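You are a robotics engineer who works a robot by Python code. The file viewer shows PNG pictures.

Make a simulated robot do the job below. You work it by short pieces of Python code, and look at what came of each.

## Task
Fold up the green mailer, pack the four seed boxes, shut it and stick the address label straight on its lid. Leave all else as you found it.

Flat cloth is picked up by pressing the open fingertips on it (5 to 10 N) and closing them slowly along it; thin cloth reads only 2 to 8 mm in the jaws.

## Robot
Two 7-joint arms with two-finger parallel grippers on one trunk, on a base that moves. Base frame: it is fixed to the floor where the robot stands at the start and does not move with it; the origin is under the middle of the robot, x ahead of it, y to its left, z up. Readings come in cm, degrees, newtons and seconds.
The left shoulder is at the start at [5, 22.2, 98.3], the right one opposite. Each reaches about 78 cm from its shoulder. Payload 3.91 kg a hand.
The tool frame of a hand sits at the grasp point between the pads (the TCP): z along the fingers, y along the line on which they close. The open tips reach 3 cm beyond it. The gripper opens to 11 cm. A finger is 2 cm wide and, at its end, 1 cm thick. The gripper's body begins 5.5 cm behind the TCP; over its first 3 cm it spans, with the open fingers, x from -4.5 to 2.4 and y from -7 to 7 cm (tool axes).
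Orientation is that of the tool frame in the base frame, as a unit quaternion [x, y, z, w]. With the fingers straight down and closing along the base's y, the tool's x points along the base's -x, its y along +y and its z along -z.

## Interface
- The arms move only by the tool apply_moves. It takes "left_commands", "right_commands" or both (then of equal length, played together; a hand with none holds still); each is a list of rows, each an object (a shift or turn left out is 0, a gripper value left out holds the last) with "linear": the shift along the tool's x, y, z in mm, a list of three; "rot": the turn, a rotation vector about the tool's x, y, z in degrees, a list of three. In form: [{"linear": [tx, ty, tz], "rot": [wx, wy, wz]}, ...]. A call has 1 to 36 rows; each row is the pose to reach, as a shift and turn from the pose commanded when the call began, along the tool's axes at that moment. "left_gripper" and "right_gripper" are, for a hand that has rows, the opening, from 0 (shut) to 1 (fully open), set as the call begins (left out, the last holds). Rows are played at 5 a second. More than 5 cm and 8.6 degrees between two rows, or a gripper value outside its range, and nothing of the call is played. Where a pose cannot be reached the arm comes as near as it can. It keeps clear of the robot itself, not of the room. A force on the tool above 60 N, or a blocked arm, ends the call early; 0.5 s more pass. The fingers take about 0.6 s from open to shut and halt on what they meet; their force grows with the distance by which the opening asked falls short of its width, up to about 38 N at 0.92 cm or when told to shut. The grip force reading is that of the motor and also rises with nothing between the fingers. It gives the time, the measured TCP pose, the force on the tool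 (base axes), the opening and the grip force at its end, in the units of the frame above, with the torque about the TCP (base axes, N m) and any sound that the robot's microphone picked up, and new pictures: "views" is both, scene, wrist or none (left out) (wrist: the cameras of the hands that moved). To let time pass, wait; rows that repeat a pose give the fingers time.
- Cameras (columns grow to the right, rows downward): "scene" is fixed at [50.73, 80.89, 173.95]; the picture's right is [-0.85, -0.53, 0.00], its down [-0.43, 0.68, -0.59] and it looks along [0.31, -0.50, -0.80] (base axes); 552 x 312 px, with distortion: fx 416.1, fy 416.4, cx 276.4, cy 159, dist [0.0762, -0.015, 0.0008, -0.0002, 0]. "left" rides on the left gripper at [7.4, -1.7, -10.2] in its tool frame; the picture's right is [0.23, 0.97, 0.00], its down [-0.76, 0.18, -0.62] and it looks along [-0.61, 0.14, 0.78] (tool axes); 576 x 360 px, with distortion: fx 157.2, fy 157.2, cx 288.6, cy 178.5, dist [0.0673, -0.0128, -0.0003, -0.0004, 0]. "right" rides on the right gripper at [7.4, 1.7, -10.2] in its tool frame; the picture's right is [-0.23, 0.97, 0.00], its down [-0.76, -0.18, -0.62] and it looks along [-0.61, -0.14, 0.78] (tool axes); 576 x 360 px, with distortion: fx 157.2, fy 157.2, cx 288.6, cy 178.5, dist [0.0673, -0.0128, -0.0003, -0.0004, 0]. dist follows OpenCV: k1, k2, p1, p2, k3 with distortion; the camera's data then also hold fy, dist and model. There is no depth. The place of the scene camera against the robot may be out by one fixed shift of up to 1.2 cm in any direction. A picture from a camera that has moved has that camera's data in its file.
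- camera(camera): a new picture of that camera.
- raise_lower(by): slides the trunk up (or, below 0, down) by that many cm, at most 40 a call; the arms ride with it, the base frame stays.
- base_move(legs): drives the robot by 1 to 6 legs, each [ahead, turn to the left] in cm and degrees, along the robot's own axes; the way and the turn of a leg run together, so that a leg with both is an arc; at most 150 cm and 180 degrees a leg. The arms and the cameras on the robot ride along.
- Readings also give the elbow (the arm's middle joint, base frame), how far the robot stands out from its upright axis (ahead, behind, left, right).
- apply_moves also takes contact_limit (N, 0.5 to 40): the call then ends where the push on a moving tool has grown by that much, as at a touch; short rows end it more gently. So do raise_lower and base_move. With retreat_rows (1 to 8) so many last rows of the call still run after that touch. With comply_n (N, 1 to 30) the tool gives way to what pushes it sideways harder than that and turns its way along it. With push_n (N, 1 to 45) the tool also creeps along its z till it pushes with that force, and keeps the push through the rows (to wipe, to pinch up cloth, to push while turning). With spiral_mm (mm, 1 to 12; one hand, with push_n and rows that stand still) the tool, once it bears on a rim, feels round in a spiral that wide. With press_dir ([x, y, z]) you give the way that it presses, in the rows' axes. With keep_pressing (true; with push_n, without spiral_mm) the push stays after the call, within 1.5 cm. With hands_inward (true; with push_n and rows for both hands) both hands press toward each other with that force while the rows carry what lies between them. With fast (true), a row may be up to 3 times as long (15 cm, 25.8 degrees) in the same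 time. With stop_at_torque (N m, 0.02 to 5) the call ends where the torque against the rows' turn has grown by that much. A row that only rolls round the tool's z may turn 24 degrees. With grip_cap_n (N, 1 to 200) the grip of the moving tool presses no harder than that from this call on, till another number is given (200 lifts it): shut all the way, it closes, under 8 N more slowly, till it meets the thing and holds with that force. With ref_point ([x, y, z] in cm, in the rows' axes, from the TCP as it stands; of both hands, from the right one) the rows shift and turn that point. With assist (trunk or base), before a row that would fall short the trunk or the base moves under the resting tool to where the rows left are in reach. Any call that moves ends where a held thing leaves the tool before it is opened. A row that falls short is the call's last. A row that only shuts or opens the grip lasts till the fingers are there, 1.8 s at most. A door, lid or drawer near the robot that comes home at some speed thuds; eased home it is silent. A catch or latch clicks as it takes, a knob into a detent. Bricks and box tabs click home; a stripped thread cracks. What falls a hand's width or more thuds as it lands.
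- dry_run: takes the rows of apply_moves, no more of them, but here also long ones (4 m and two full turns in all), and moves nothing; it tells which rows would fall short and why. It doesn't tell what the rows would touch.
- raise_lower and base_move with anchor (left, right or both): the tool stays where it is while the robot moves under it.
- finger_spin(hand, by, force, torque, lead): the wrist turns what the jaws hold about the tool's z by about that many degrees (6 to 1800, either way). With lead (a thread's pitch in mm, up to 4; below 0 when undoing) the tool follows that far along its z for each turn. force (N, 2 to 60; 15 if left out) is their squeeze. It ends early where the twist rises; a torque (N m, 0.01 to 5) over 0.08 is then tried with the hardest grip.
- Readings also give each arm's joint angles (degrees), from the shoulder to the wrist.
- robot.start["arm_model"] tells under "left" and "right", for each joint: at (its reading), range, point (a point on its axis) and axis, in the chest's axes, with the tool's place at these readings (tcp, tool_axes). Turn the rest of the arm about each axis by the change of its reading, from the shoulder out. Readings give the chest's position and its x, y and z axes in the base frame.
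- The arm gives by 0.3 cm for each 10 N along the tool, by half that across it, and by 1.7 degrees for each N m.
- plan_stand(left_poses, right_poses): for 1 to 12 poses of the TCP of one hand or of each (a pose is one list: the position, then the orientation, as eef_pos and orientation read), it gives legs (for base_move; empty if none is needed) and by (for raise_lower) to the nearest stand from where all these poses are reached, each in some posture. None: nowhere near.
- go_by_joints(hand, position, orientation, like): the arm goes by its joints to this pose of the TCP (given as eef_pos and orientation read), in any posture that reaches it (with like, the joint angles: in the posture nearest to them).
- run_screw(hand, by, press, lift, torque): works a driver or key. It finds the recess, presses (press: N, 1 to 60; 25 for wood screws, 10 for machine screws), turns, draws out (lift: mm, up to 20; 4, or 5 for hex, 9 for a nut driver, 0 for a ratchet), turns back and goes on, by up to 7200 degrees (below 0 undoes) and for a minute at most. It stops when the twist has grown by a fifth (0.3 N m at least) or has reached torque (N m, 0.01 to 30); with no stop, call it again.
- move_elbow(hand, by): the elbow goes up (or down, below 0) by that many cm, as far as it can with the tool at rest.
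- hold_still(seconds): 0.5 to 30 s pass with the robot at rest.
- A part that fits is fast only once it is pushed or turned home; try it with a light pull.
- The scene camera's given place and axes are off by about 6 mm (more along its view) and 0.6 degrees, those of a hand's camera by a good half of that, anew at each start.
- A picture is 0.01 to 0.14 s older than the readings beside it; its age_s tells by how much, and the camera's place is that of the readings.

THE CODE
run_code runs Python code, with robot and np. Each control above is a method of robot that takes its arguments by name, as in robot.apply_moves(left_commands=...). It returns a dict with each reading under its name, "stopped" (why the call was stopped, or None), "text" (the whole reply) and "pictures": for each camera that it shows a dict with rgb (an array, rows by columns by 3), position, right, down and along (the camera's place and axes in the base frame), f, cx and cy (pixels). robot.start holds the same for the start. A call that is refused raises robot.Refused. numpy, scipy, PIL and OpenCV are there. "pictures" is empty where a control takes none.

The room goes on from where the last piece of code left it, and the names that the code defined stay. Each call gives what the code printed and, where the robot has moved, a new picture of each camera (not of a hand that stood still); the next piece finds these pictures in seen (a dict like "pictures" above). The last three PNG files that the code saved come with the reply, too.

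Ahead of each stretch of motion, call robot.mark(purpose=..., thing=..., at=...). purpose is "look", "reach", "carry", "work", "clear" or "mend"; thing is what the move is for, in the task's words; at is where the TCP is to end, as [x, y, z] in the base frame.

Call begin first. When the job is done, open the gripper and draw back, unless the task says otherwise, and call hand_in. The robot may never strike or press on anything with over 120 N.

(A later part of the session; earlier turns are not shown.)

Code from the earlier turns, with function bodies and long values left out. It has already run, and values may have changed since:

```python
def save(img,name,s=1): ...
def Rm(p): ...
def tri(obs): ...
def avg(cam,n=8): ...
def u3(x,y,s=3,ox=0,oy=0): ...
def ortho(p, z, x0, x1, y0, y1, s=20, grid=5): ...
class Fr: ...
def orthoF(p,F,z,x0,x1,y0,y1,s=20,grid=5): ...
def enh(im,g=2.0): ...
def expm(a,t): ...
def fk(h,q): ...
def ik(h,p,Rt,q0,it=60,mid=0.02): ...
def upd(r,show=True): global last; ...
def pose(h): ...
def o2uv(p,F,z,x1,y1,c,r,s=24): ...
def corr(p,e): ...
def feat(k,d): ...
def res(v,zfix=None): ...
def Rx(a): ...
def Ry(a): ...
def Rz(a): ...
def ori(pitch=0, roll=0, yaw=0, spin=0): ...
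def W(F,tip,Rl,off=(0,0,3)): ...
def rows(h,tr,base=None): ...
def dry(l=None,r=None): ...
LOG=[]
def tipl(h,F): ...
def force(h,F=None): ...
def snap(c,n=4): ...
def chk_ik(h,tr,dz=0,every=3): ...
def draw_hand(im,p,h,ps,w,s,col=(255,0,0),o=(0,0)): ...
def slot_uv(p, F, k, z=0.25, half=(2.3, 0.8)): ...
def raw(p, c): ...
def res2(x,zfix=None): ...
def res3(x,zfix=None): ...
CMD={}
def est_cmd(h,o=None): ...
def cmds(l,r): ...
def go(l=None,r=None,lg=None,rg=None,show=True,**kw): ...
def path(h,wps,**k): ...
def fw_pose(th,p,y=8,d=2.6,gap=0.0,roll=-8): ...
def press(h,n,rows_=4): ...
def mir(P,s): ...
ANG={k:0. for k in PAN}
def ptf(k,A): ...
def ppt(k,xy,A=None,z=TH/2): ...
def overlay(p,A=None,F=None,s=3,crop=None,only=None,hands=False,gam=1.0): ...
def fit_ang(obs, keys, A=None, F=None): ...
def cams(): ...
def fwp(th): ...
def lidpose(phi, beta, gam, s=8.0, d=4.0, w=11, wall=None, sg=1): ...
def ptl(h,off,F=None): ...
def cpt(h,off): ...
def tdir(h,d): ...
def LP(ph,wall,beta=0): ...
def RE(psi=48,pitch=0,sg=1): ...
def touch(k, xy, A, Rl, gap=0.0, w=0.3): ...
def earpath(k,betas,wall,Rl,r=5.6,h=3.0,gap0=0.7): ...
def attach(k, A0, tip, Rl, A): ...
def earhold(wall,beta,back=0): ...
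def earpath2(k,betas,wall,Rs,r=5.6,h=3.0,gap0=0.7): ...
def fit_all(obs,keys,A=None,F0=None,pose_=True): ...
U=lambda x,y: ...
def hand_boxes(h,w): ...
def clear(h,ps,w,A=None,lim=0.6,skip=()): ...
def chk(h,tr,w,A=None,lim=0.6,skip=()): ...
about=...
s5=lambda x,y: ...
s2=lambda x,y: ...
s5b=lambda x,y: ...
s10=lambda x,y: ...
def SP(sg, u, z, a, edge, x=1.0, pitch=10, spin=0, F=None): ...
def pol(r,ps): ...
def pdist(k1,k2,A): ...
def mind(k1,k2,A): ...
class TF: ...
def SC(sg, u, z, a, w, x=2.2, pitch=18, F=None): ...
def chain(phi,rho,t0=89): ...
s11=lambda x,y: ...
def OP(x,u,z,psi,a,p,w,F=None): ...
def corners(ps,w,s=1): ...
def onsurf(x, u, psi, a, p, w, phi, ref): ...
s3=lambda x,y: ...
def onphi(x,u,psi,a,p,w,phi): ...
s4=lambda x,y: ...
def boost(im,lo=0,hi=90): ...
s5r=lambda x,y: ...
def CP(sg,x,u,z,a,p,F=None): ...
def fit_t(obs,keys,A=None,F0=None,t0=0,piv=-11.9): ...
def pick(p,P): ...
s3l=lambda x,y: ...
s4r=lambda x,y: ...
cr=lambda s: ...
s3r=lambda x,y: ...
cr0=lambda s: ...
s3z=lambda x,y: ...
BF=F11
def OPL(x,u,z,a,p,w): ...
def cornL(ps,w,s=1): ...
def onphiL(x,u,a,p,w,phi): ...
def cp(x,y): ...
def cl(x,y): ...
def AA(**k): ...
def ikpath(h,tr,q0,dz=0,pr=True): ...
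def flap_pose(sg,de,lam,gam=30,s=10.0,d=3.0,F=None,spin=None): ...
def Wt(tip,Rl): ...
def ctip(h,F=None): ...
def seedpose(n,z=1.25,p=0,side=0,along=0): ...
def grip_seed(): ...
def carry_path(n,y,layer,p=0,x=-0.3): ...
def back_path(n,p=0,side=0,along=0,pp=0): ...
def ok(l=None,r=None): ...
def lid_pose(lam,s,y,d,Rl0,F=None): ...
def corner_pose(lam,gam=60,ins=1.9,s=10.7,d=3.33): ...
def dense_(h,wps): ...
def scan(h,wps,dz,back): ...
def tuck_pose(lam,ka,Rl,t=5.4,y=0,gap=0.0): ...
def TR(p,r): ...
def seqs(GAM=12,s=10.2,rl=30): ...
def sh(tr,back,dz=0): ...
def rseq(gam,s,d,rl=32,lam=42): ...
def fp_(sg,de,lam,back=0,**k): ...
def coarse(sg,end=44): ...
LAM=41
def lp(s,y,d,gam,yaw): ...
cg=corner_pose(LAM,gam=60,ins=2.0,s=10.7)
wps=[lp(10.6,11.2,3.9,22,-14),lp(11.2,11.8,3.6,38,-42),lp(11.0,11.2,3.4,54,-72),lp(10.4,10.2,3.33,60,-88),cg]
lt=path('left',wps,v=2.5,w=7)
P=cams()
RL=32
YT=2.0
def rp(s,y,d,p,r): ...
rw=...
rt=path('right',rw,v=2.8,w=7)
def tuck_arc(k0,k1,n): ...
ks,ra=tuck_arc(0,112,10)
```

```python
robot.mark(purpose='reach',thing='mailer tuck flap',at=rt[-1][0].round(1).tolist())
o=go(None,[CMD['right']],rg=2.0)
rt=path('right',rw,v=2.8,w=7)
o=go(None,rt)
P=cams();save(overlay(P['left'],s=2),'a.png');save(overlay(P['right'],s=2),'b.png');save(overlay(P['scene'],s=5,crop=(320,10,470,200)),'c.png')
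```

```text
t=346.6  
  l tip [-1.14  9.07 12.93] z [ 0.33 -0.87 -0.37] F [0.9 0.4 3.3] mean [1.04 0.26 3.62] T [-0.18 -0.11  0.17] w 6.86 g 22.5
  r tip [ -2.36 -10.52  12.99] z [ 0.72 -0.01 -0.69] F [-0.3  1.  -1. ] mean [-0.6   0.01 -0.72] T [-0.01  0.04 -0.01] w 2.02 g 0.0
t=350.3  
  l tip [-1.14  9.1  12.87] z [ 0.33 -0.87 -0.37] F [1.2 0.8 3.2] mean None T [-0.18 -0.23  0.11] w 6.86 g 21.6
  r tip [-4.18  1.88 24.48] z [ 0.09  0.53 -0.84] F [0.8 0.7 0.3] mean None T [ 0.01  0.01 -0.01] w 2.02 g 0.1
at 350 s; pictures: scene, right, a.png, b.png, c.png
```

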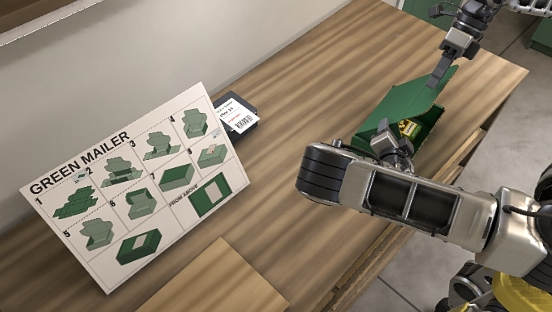

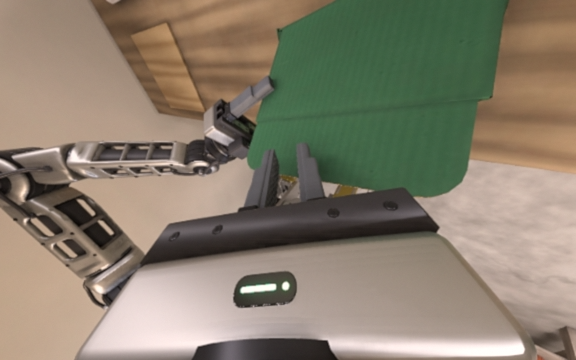

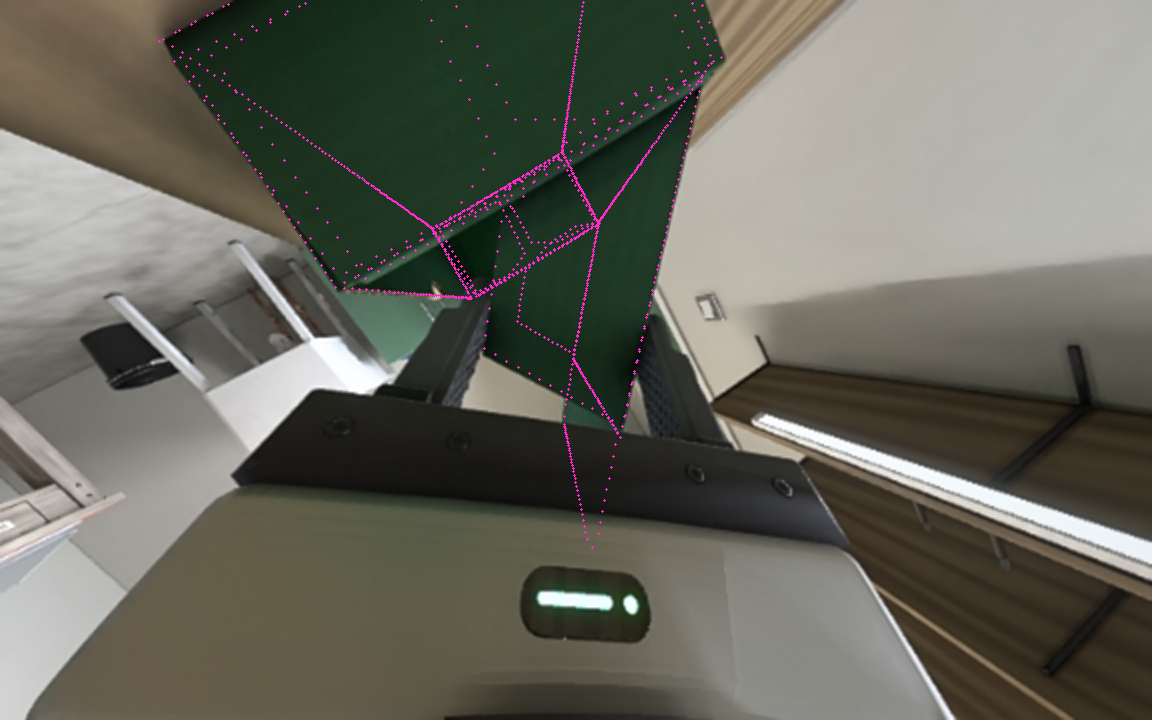

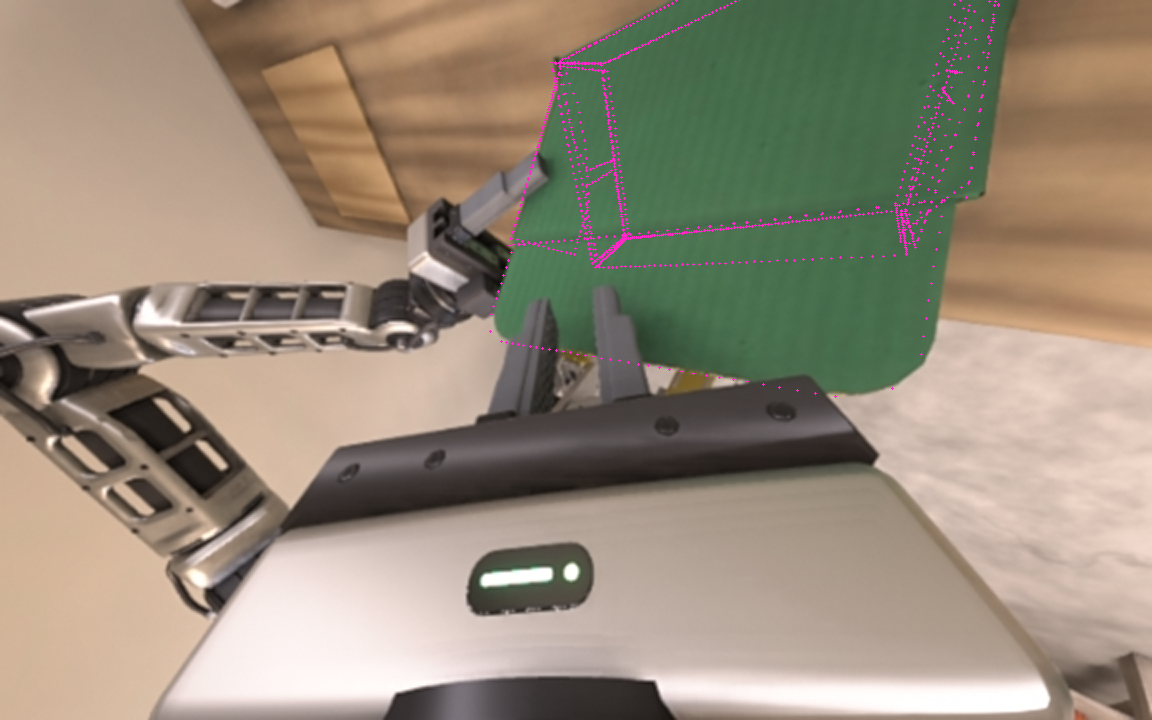

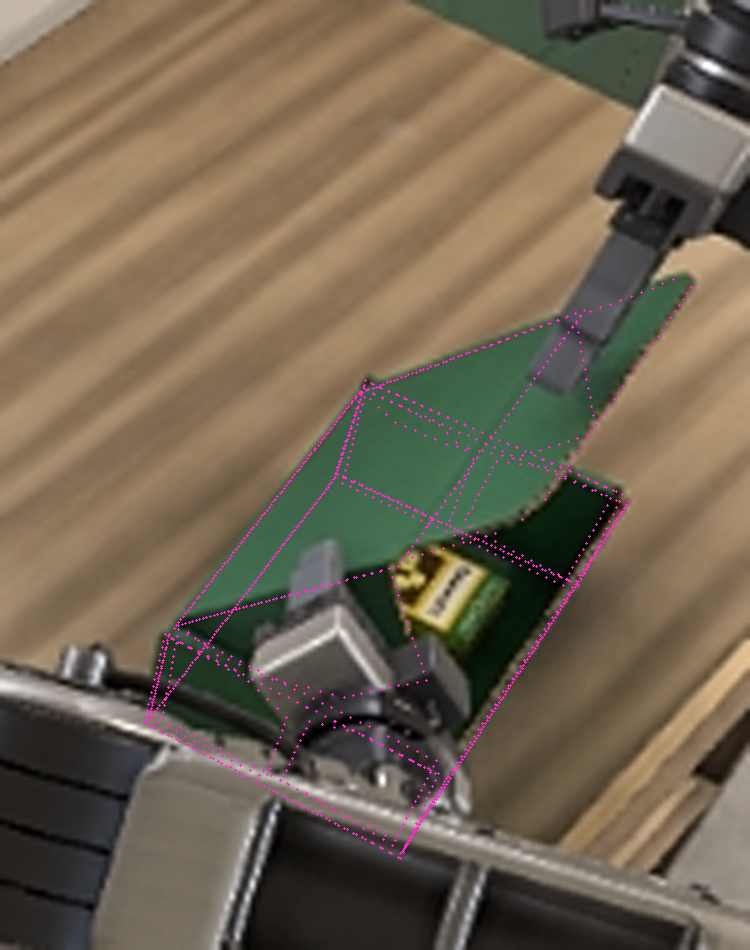

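```python
def tuck_arc(k0,k1,n):
    u=np.arange(1,n+1)/n;u=0.7*u+0.3*u*u*(3-2*u);ks=k0+(k1-k0)*u
    return ks,[tuck_pose(LAM,k_,TR(np.interp(k_,[0,45,90,125],[5,15,28,38]),RL),t=np.interp(k_,[0,110],[5.3,4.8]),y=YT) for k_ in ks]
ks,ra=tuck_arc(-8,115,13)
if ok(None,ra):
    robot.mark(purpose='work',thing='mailer tuck flap',at=ra[-1][0].round(1).tolist())
    o=go(None,ra,rg=0,contact_limit=12)
    if not o['stopped']: ANG.update(K=115)
P=cams();save(overlay(P['left'],s=2),'a.png');save(overlay(P['right'],s=2),'b.png');save(overlay(P['scene'],s=5,crop=(320,10,470,200)),'c.png')
```

```text
t=355.6  
  l tip [-1.18  9.15 13.02] z [ 0.33 -0.87 -0.36] F [1.  0.3 0.6] mean None T [-0.13 -0.46 -0.1 ] w 6.85 g 22.0
  r tip [-5.12  2.05 15.48] z [ 0.58  0.43 -0.69] F [-2.1 -0.6  5.8] mean None T [-0.01 -0.08  0.  ] w 0.0 g 0.1
at 356 s; pictures: scene, right, a.png, b.png, c.png
```

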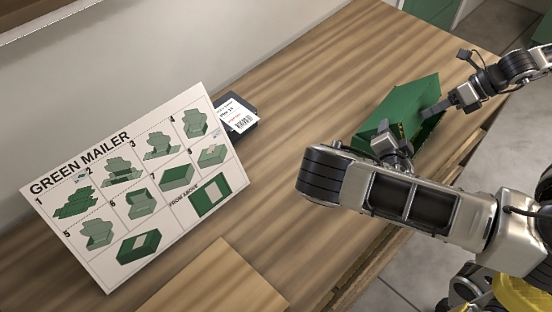

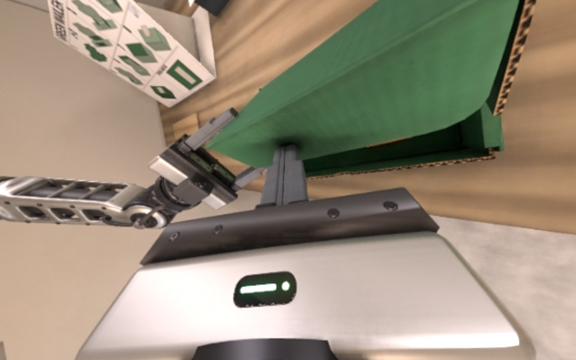

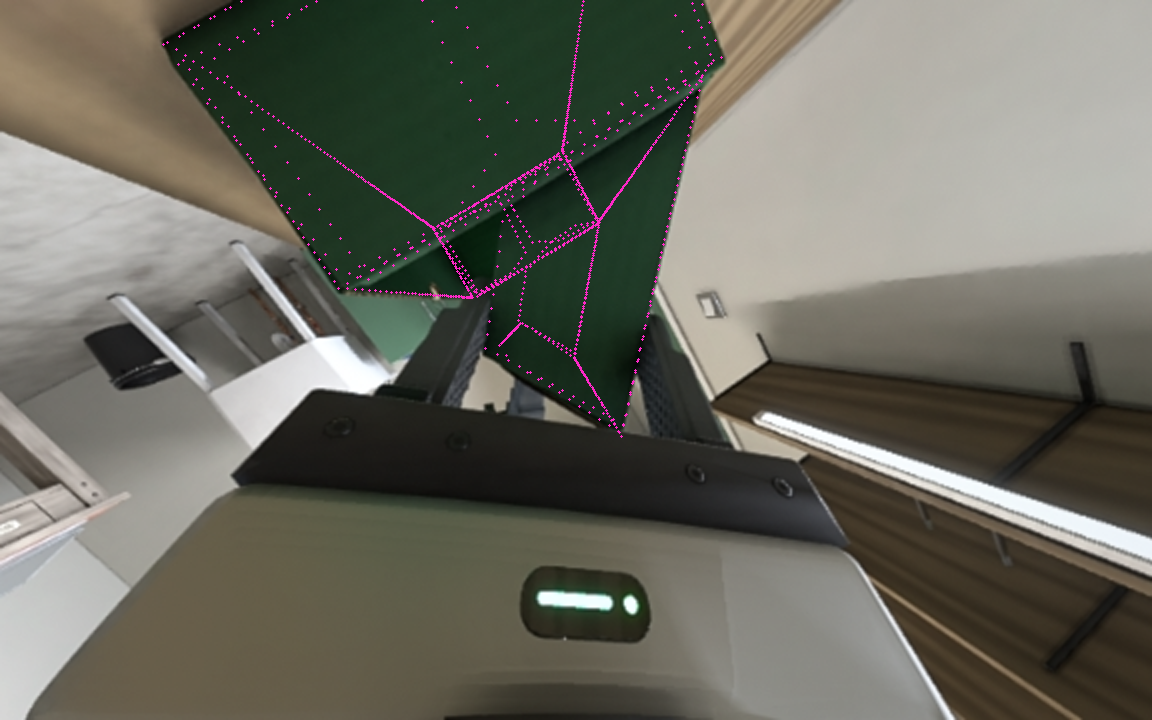

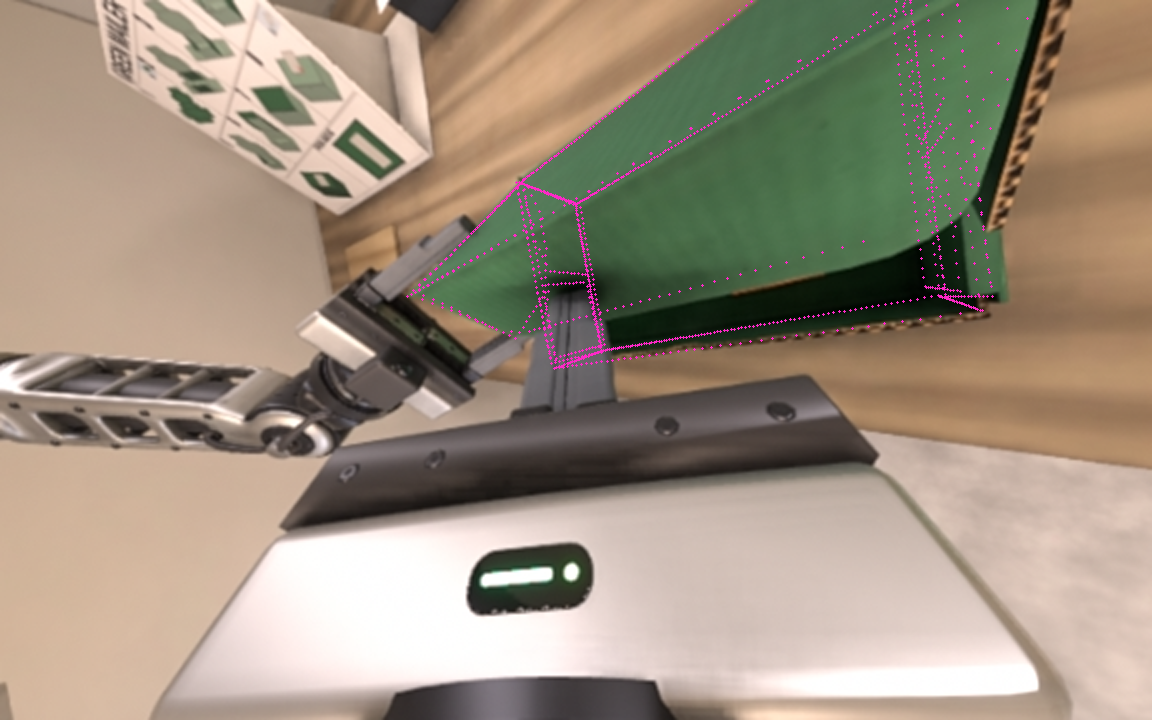

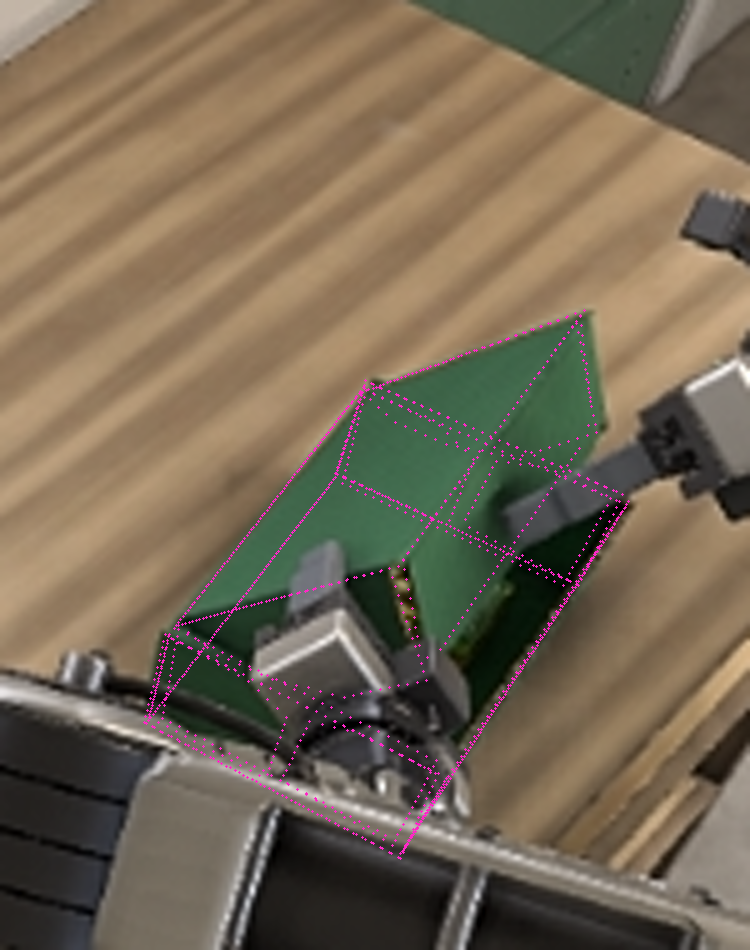

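```python
pL0,RL0=CMD['left'];mW=BF.R@np.array([-np.cos(np.radians(41)),0,-np.sin(np.radians(41))])
sgU=-np.sign(RL0[:,1]@mW);PV=pL0+RL0@[0,sgU*3.43,3.0];HG=ppt('L',(15.3,0))
print(sgU,BF.l(PV),HG)
WL=7.7
def lpush(th,lam,extra=0.0):
    Rr=RL0@Rx(sgU*th);p=PV+extra*mW-Rr@[0,sgU*WL/2,3.0]
    return about((p,Rr),(0,-1,0),HG,lam-41)
def rpush(lam,ka,pitch=None,t=4.8,gap=0):
    return tuck_pose(lam,ka,TR(np.interp(lam,[41,68],[35.1,38]) if pitch is None else pitch,RL),t=t,y=YT,gap=gap)
ths=[0,4,11,19,27,35,41,44,45,45,45,45,45,45];lams=[41,41,41.3,41.8,42.5,44,46.5,50,53.5,57,60.5,63.5,66,67.5]
kas=np.interp(lams,[41,50,68],[115,113,112])
lt=[lpush(a,b,0.12*a/45) for a,b in zip(ths,lams)];rt=[rpush(b,k_) for b,k_ in zip(lams,kas)]
As=[AA(L=b,K=k_,Dl=90,Dr=90) for b,k_ in zip(lams,kas)]
chk('left',lt,WL,As,lim=0.8,skip=('L',));print('--');chk('right',rt,0,As,lim=1.0,skip=('K',))
print([ppt('K',(37.45,0),A_).round(1).tolist() for A_ in As[-5:]],ppt('F',(-15.36,0)))
for lam_ in(75,83,90): print(lam_,clear('left',lpush(45,lam_,0.12),WL,AA(L=lam_,K=95,Dl=90,Dr=90),lim=1.5,skip=('L',)))
dry(lt+[lpush(45,l_) for l_ in(75,83,91)],rt);
```

```text
1.0 [ 1.39  9.06 15.1 ] [7.67 0.   7.75]
 row 0 [-1.5  9.1 12.6] ['Dl/fin -0.0']
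 row 1 [-1.6  9.3 12.7] ['Dl/tip 0.1']
 row 2 [-1.7  9.7 12.8] ['Dl/tip 0.2']
 row 3 [-1.9 10.1 13. ] ['Dl/tip 0.3']
 row 4 [-2.  10.6 13.2] ['Dl/tip 0.5']
 row 5 [-2.1 11.  13.3] ['Dl/tip 0.6']
 row 6 [-2.3 11.2 13.1] ['Dl/tip 0.7']
 row 7 [-2.6 11.4 12.7] ['Dl/tip 0.8']
 row 8 [-2.8 11.4 12.1] ['Dl/tip 0.8']
 row 9 [-3.1 11.4 11.4] ['Dl/tip 0.8']
 row 10 [-3.3 11.4 10.8] ['Dl/tip 0.8']
 row 11 [-3.4 11.4 10.2] ['Dl/tip 0.8']
 row 12 [-3.5 11.4  9.7] ['Dl/tip 0.8']
 row 13 [-3.6 11.4  9.4] ['Dl/tip 0.8']
--
 row 11 [-7.   2.   9.7] ['F/tip 0.9']
 row 12 [-7.1  2.   9.1] ['F/tip 0.3']
 row 13 [-7.1  2.   8.7] ['F/tip 0.0']
[[-6.2, 0.0, 9.0], [-6.3, 0.0, 8.1], [-6.3, 0.0, 7.4], [-6.3, 0.0, 6.8], [-6.3, 0.0, 6.4]] [-8.27  0.    7.79]
75 ['Dl/tip 0.8', 'Ol/tip 1.4']
83 ['Dl/tip 0.8', 'Ol/tip 1.4']
90 ['Dl/tip 0.8', 'Ol/tip 1.4', 'Sl/tip 0.9', 'Il/tip 0.9']
dry: every row is in reach
at 356 s; pictures: scene
```

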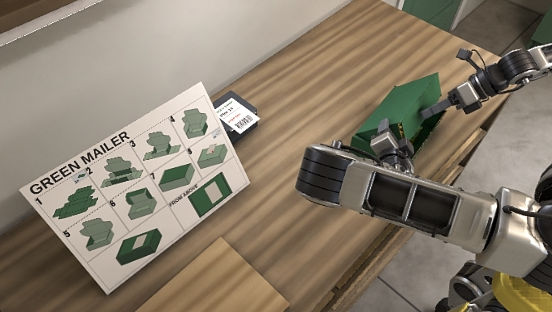

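```python
robot.mark(purpose='work',thing='mailer lid',at=lt[-1][0].round(1).tolist())
o=go([lt[0]],lg=WL)
o=go(lt[1:10],rt[1:10],contact_limit=12)
if not o['stopped']: ANG.update(L=lams[9],K=kas[9],Dl=90,Dr=90)
P=cams();save(overlay(P['left'],s=2),'a.png');save(overlay(P['right'],s=2),'b.png');save(overlay(P['scene'],s=5,crop=(320,10,470,200)),'c.png')
```

```text
t=356.3  
  l tip [-1.46  8.99 12.5 ] z [ 0.33 -0.87 -0.37] F [0.8 0.7 1.6] mean None T [-0.02 -0.03  0.04] w 7.78 g 0.4
  r tip [-4.99  2.03 15.2 ] z [ 0.58  0.43 -0.69] F [-2.2 -1.1  3.4] mean None T [-0.04 -0.03 -0.04] w 0.0 g 0.1
t=359.2  
  l tip [-3.12 11.43 11.51] z [-0.08 -0.61 -0.78] F [0.8 0.6 2.7] mean None T [-0.05 -0.07  0.03] w 7.77 g 0.2
  r tip [-6.71  1.89 11.42] z [ 0.6   0.43 -0.68] F [-1.7 -1.1  2.4] mean None T [-0.04 -0.    0.  ] w 0.0 g 0.0
at 359 s; pictures: scene, right, left, a.png, b.png, c.png
```

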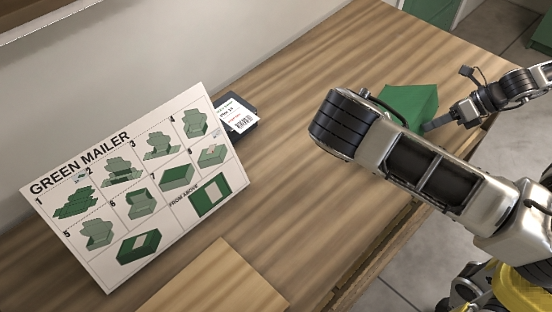

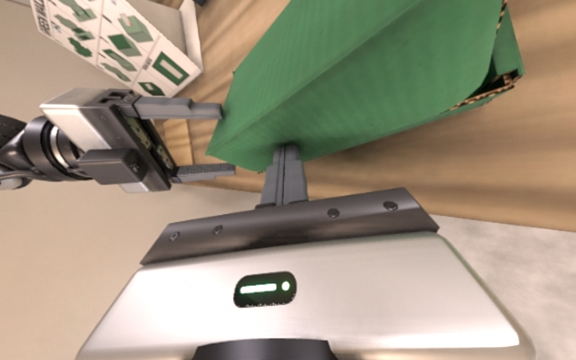

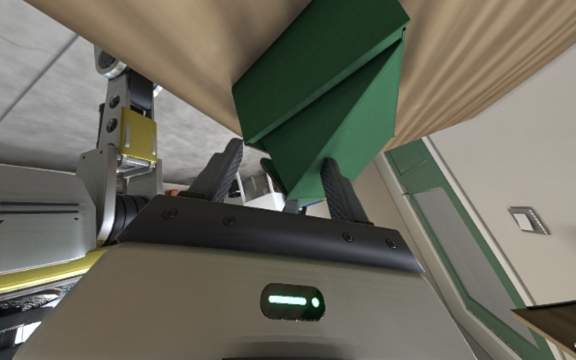

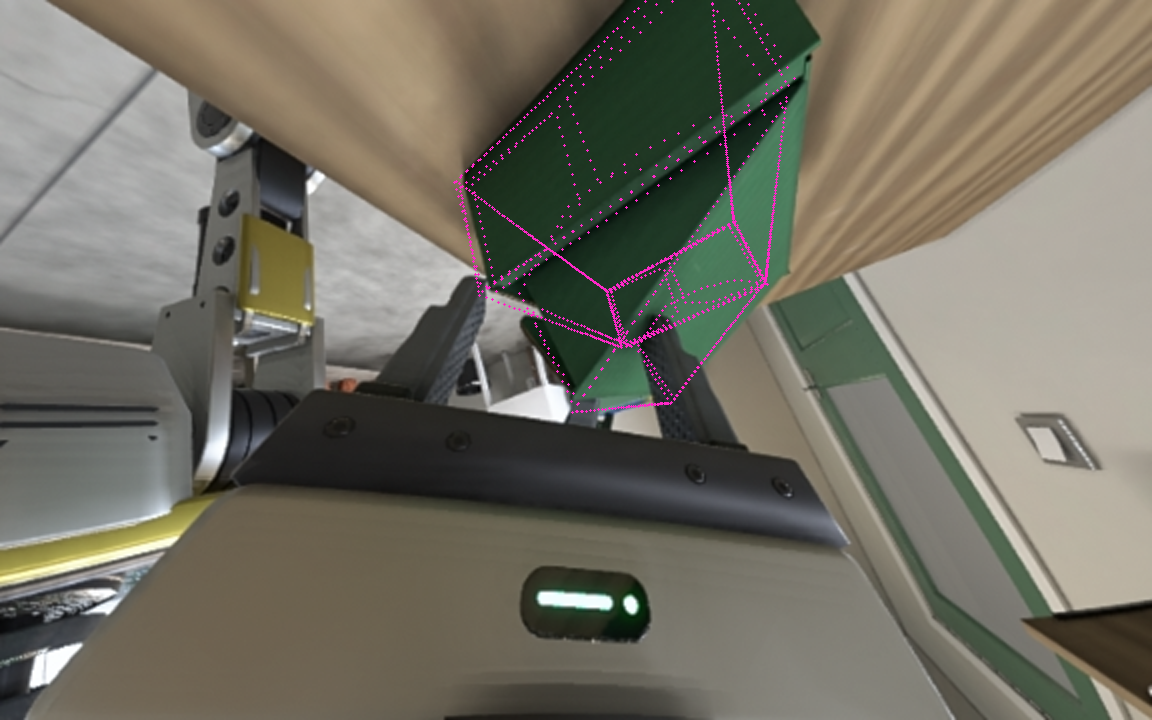

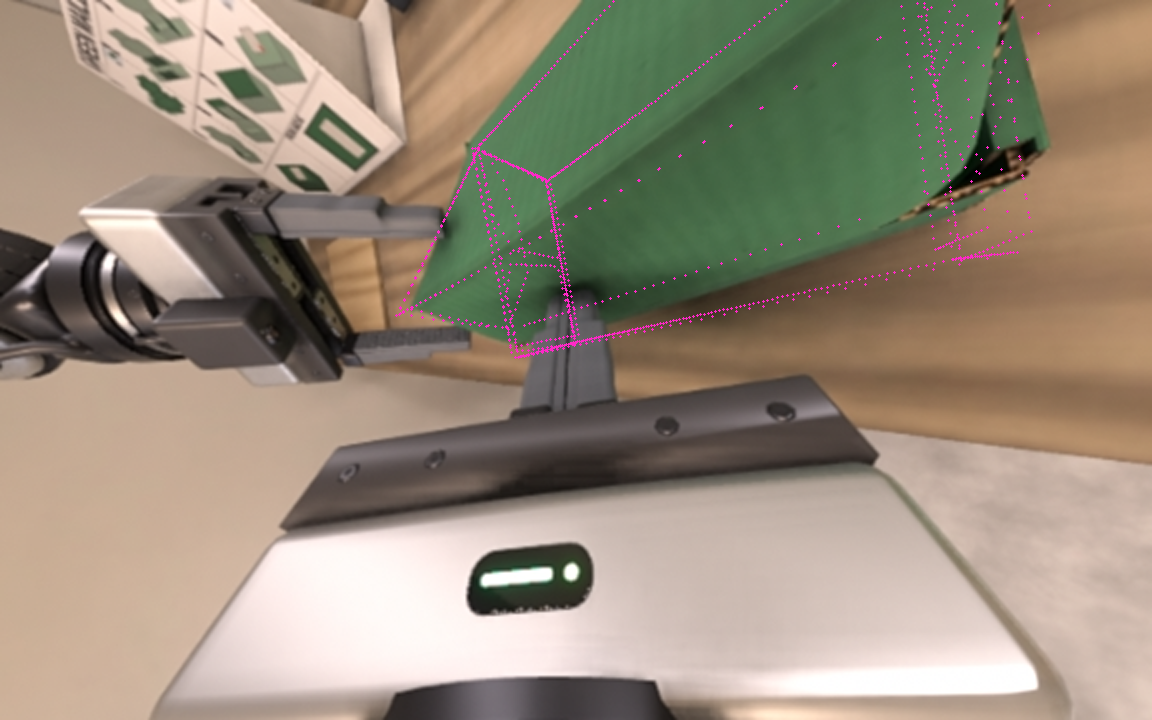

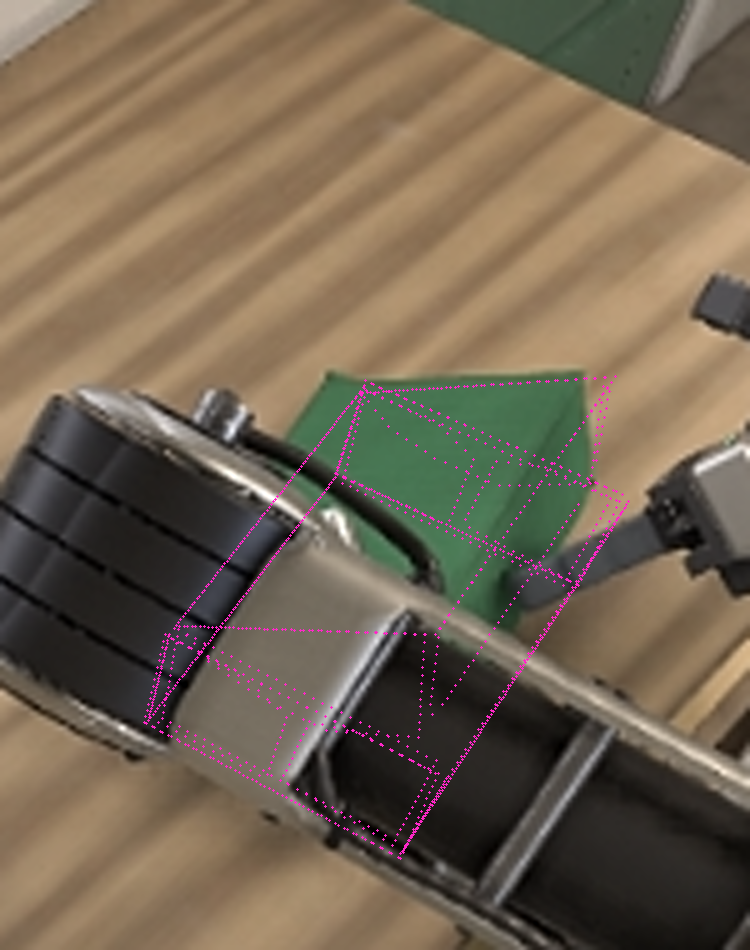

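```python
P={c:snap(c,8) for c in('scene','left','right')}
def gam_(im,g=0.6): return (255*(im/255.)**g).astype(np.uint8)
save(gam_(P['left']['rgb'][0:220,210:430]),'a.png',5);save(gam_(P['right']['rgb'][0:190,180:540]),'b.png',4);save(gam_(P['scene']['rgb'][70:150,360:460]),'c.png',10)
```

```text
at 359 s; pictures: a.png, b.png, c.png
```

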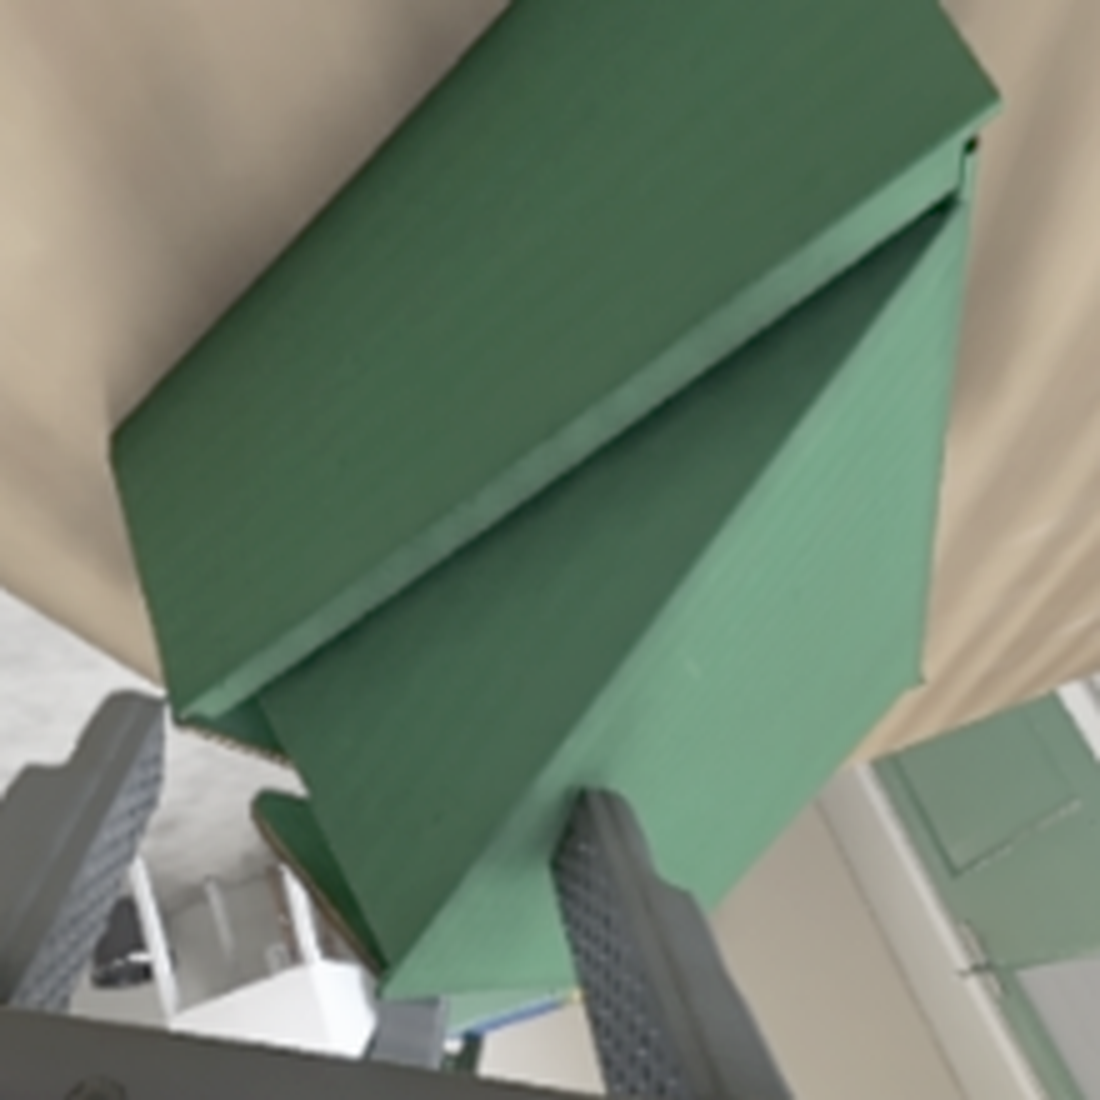

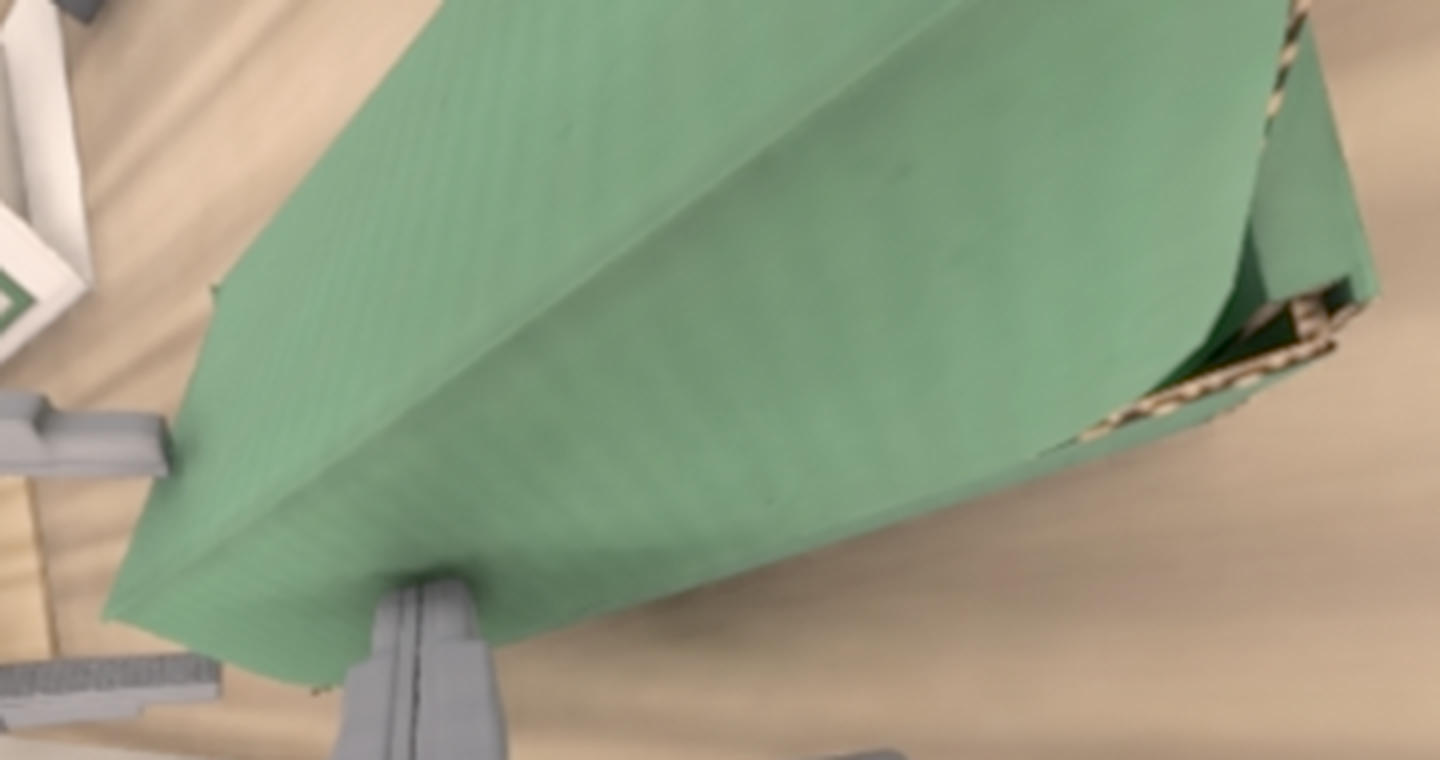

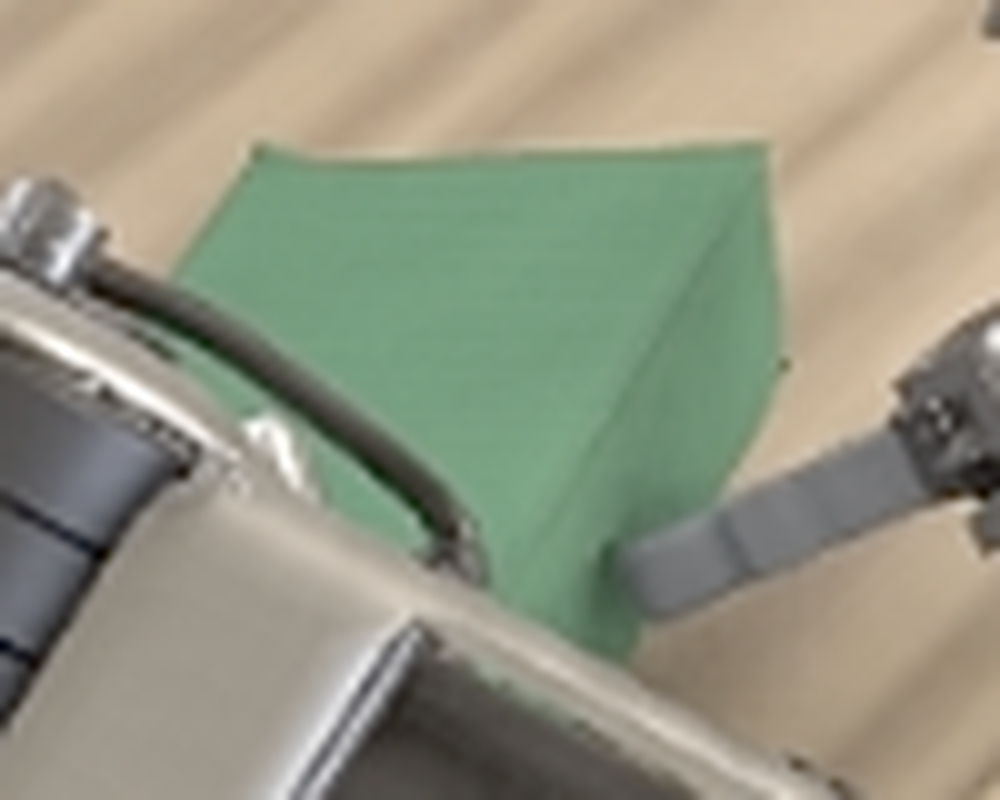

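```python
def cv_(x,y,s,ox,oy): return np.array([ox+(x+.5)/s-.5,oy+(y+.5)/s-.5])
a_=lambda x,y:cv_(x,y,5,210,0);b_=lambda x,y:cv_(x,y,4,180,0);c_=lambda x,y:cv_(x,y,10,360,70)
PLc,PRc,PSc=P['left'],P['right'],P['scene']
obs=[(PLc,'Ol',(7.8,19.5),a_(992,105)),(PLc,'Ol',(-7.8,11.75),a_(118,445)),(PLc,'Ol',(-7.8,19.5),a_(177,715)),(PLc,'Or',(7.8,-19.5),a_(920,682)),(PLc,'L',(30.36,10.77),a_(385,990)),
 (PLc,'K',np.array([(30.36,10.3),(35.7,10.3)]),a_(300,880)),(PLc,'K',np.array([(37.45,8.5),(37.45,-8.5)]),a_(295,797)),
 (PRc,'Or',(-7.8,-19.5),b_(1372,293)),(PRc,'F',(-15.36,-11.5),b_(1335,345)),(PRc,'Ol',(7.8,19.5),b_(214,288)),(PRc,'L',(30.36,10.77),b_(107,612)),(PRc,'F',(-15.36,11.5),b_(315,692)),
 (PRc,'K',np.array([(37.45,8.5),(37.45,-8.5)]),b_(1045,452)),
 (PSc,'Or',(7.8,-19.5),c_(258,147)),(PSc,'L',(30.36,-10.77),c_(765,146)),(PSc,'F',(-15.36,-11.5),c_(786,365))]
Fn,An=fit_all(obs,['L','K','F'])
A_=AA(**An)
save(overlay(PLc,A_,Fn,s=2),'a.png');save(overlay(PRc,A_,Fn,s=2),'b.png')
print('tuck edge',ppt('K',(37.45,0),A_),'front top',ppt('F',(-15.36,0),A_),'r tip',tipl('right',Fn),'l pivot',ptl('left',(0,3.88,3),Fn))
print(LOG[-1])
```

```text
pose [1.37 0.09 3.54] {'L': 60.4, 'K': 93.7, 'F': 85.5} res [ 1.3  2.8 -0.   0.9  2.6  1.1  2.  -0.5  0.2 -0.2  0.7 -0.6 -0.3  1.  -1.9  0.4  1.1 -0.7 -0.4 -0.3 -0.7  2.1  0.1  1.1 -1.5  0.2 -0.2 -0.3  0.1  0.   0.4
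 -0.2]
tuck edge [-8.53  0.    8.77] front top [-8.28  0.    7.79] r tip [-7.95  2.29 11.42] l pivot [-1.28  9.08 13.08]
{'stopped': None, 'text': "clock: 359.2\nleft_eef_pos: [59.9, 12.13, 93.86]\nleft_orientation: [0.893, 0.309, -0.165, 0.284]\nleft_wrist_force: [0.8, 0.6, 2.7]\nleft_wrist_torque: [-0.05, -0.07, 0.03]\nleft_gripper_width: 7.77\nleft_grasp_force: 0.2\nleft_joint angles: [104.3, 19.0, -140.5, 106.5, -49.0, 5.9, 96.0]\nleft_elbow: [62.07, 43.42, 129.73]\nright_eef_pos: [53.52, -0.18, 93.45]\nright_orientation: [0.909, -0.115, 0.311, -0.254]\nright_wrist_force: [-1.8, -1.0, 2.4]\nright_wrist_torque: [-0.04, 0.0, 0.0]\nright_gripper_width: 0.0\nright_grasp_force: 0.0\nright_joint angles: [25.9, 64.1, -62.6, 130.5, -148.9, 37.2, 72.4]\nright_elbow: [21.33, -27.66, 111.5]\nleft joints allow a turn about the tool's z of: [290.0, -160.0]\nright joints allow a turn about the tool's z of: [170.0, -270.0]\ntrunk travel left (down, up): [-48.3, -0.1]\nrobot x, y, heading: [22.1, 22.31, -15.1]\nstands out: [44.8, 29.3, 37.5, 54.8]\nchest position: [22.21, 22.3, 124.3]\nchest axes: [[0.966, -0.2586, 0.0004], [0.2586, 0.966, -0.0001], [-0.0004, 0.0002, 1.0]]", 'clock': 359.2, 'left_eef_pos': [59.9, 12.13, 93.86], 'left_orientation': [0.893, 0.309, -0.165, 0.284], 'left_wrist_force': [0.8, 0.6, 2.7], 'left_wrist_torque': [-0.05, -0.07, 0.03], 'left_gripper_width': 7.77, 'left_grasp_force': 0.2, 'left_joint angles': [104.3, 19.0, -140.5, 106.5, -49.0, 5.9, 96.0], 'left_elbow': [62.07, 43.42, 129.73], 'right_eef_pos': [53.52, -0.18, 93.45], 'right_orientation': [0.909, -0.115, 0.311, -0.254], 'right_wrist_force': [-1.8, -1.0, 2.4], 'right_wrist_torque': [-0.04, 0.0, 0.0], 'right_gripper_width': 0.0, 'right_grasp_force': 0.0, 'right_joint angles': [25.9, 64.1, -62.6, 130.5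, -148.9, 37.2, 72.4], 'right_elbow': [21.33, -27.66, 111.5], "left joints allow a turn about the tool's z of": [290.0, -160.0], "right joints allow a turn about the tool's z of": [170.0, -270.0], 'trunk travel left (down, up)': [-48.3, -0.1], 'robot x, y, heading': [22.1, 22.31, -15.1], 'stands out': [44.8, 29.3, 37.5, 54.8], 'chest position': [22.21, 22.3, 124.3], 'chest axes': [[0.966, -0.2586, 0.0004], [0.2586, 0.966, -0.0001], [-0.0004, 0.0002, 1.0]]}
at 359 s; pictures: a.png, b.png
```

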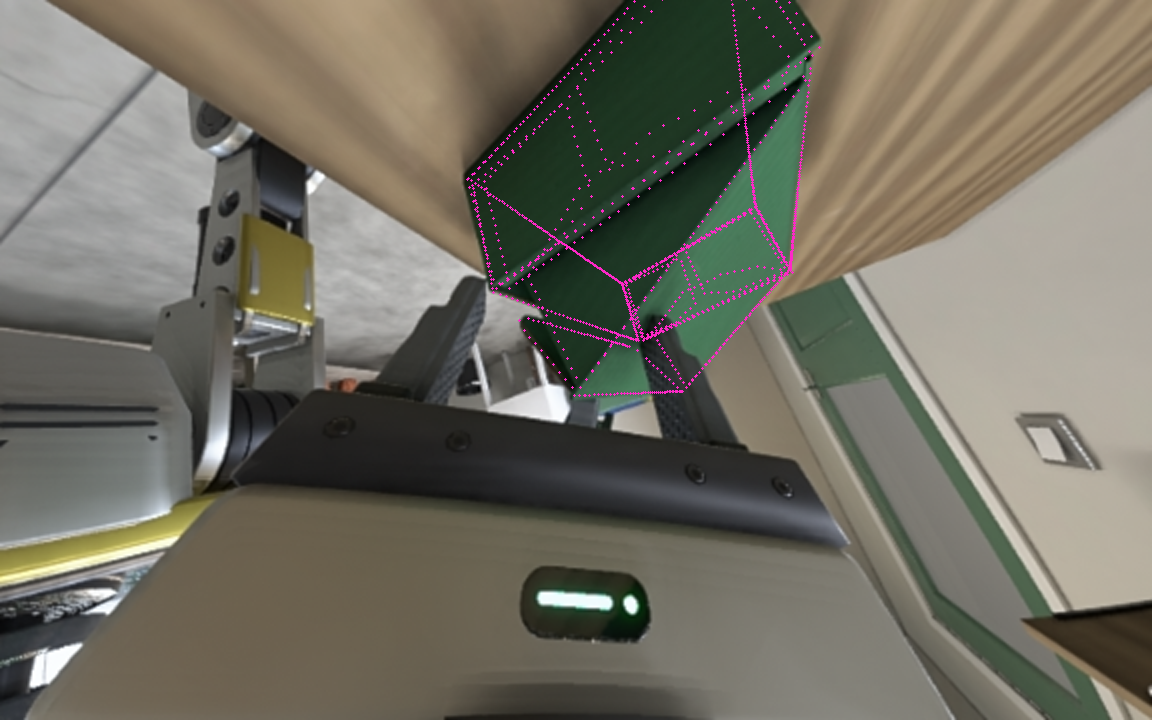

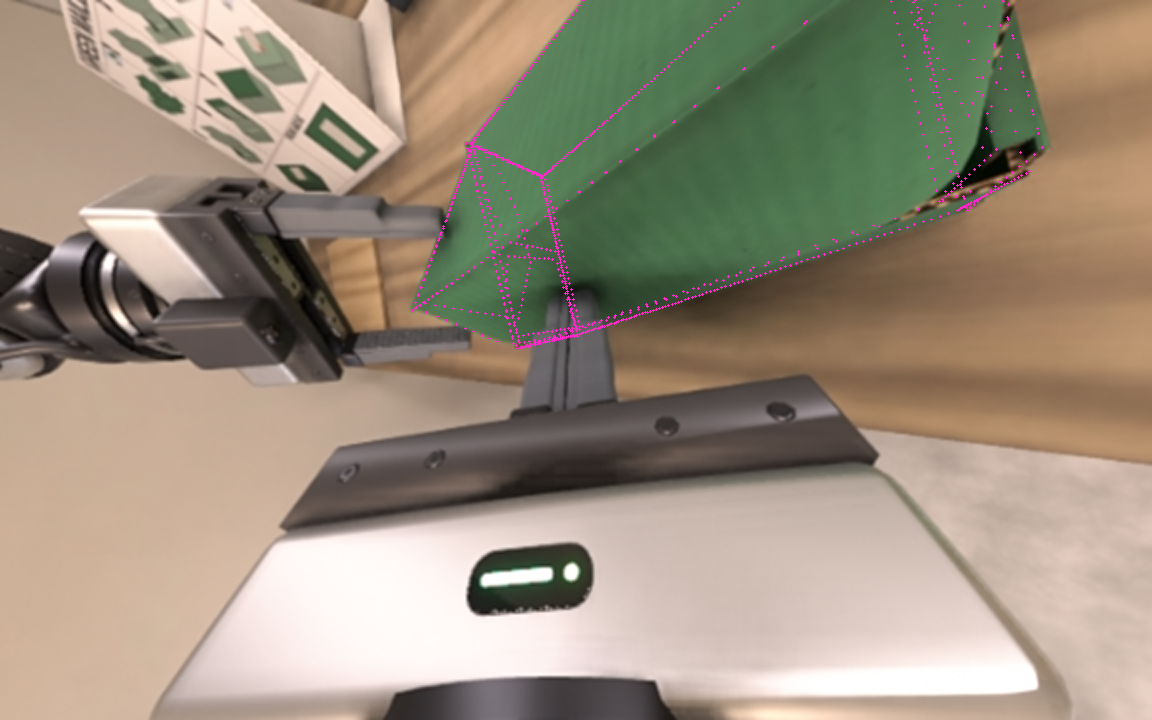

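```python
BF=Fn;ANG.update(An)
Rr_=BF.R.T@CMD['right'][1];t0_=ctip('right')
print(t0_,touch('K',(30.36+4.5,2.3),ANG,Rr_))
tg=tuck_pose(60.4,108,Rr_,t=4.7,y=5.6);print(BF.l(tg[0]+3*tg[1][:,2]))
rt=path('right',[tg],n=6)
if ok(None,rt):
    robot.mark(purpose='work',thing='mailer tuck flap',at=tg[0].round(1).tolist())
    o=go(None,rt,contact_limit=10)
P={c:snap(c,4) for c in('scene','left','right')}
A_=AA(K=108)
save(overlay(P['left'],A_,s=5,crop=(210,0,430,220),gam=.6),'a.png');save(overlay(P['right'],A_,s=4,crop=(180,0,540,190),gam=.6),'b.png');save(overlay(P['scene'],A_,s=10,crop=(360,70,460,150),gam=.6),'c.png')
```

```text
[-7.91  2.38 11.36] [-8.09  2.3  11.44]
[-7.15  5.6  10.72]
t=361.1  
  l tip [-3.73 11.61 11.49] z [-0.12 -0.61 -0.78] F [2.7 1.3 2. ] mean None T [-0.08 -0.08  0.09] w 7.78 g 0.4
  r tip [-7.13  5.56 10.6 ] z [ 0.62  0.38 -0.68] F [-2.7 -3.   0.9] mean None T [-0.07  0.03 -0.09] w 0.0 g 1.2
at 361 s; pictures: scene, right, a.png, b.png, c.png
```

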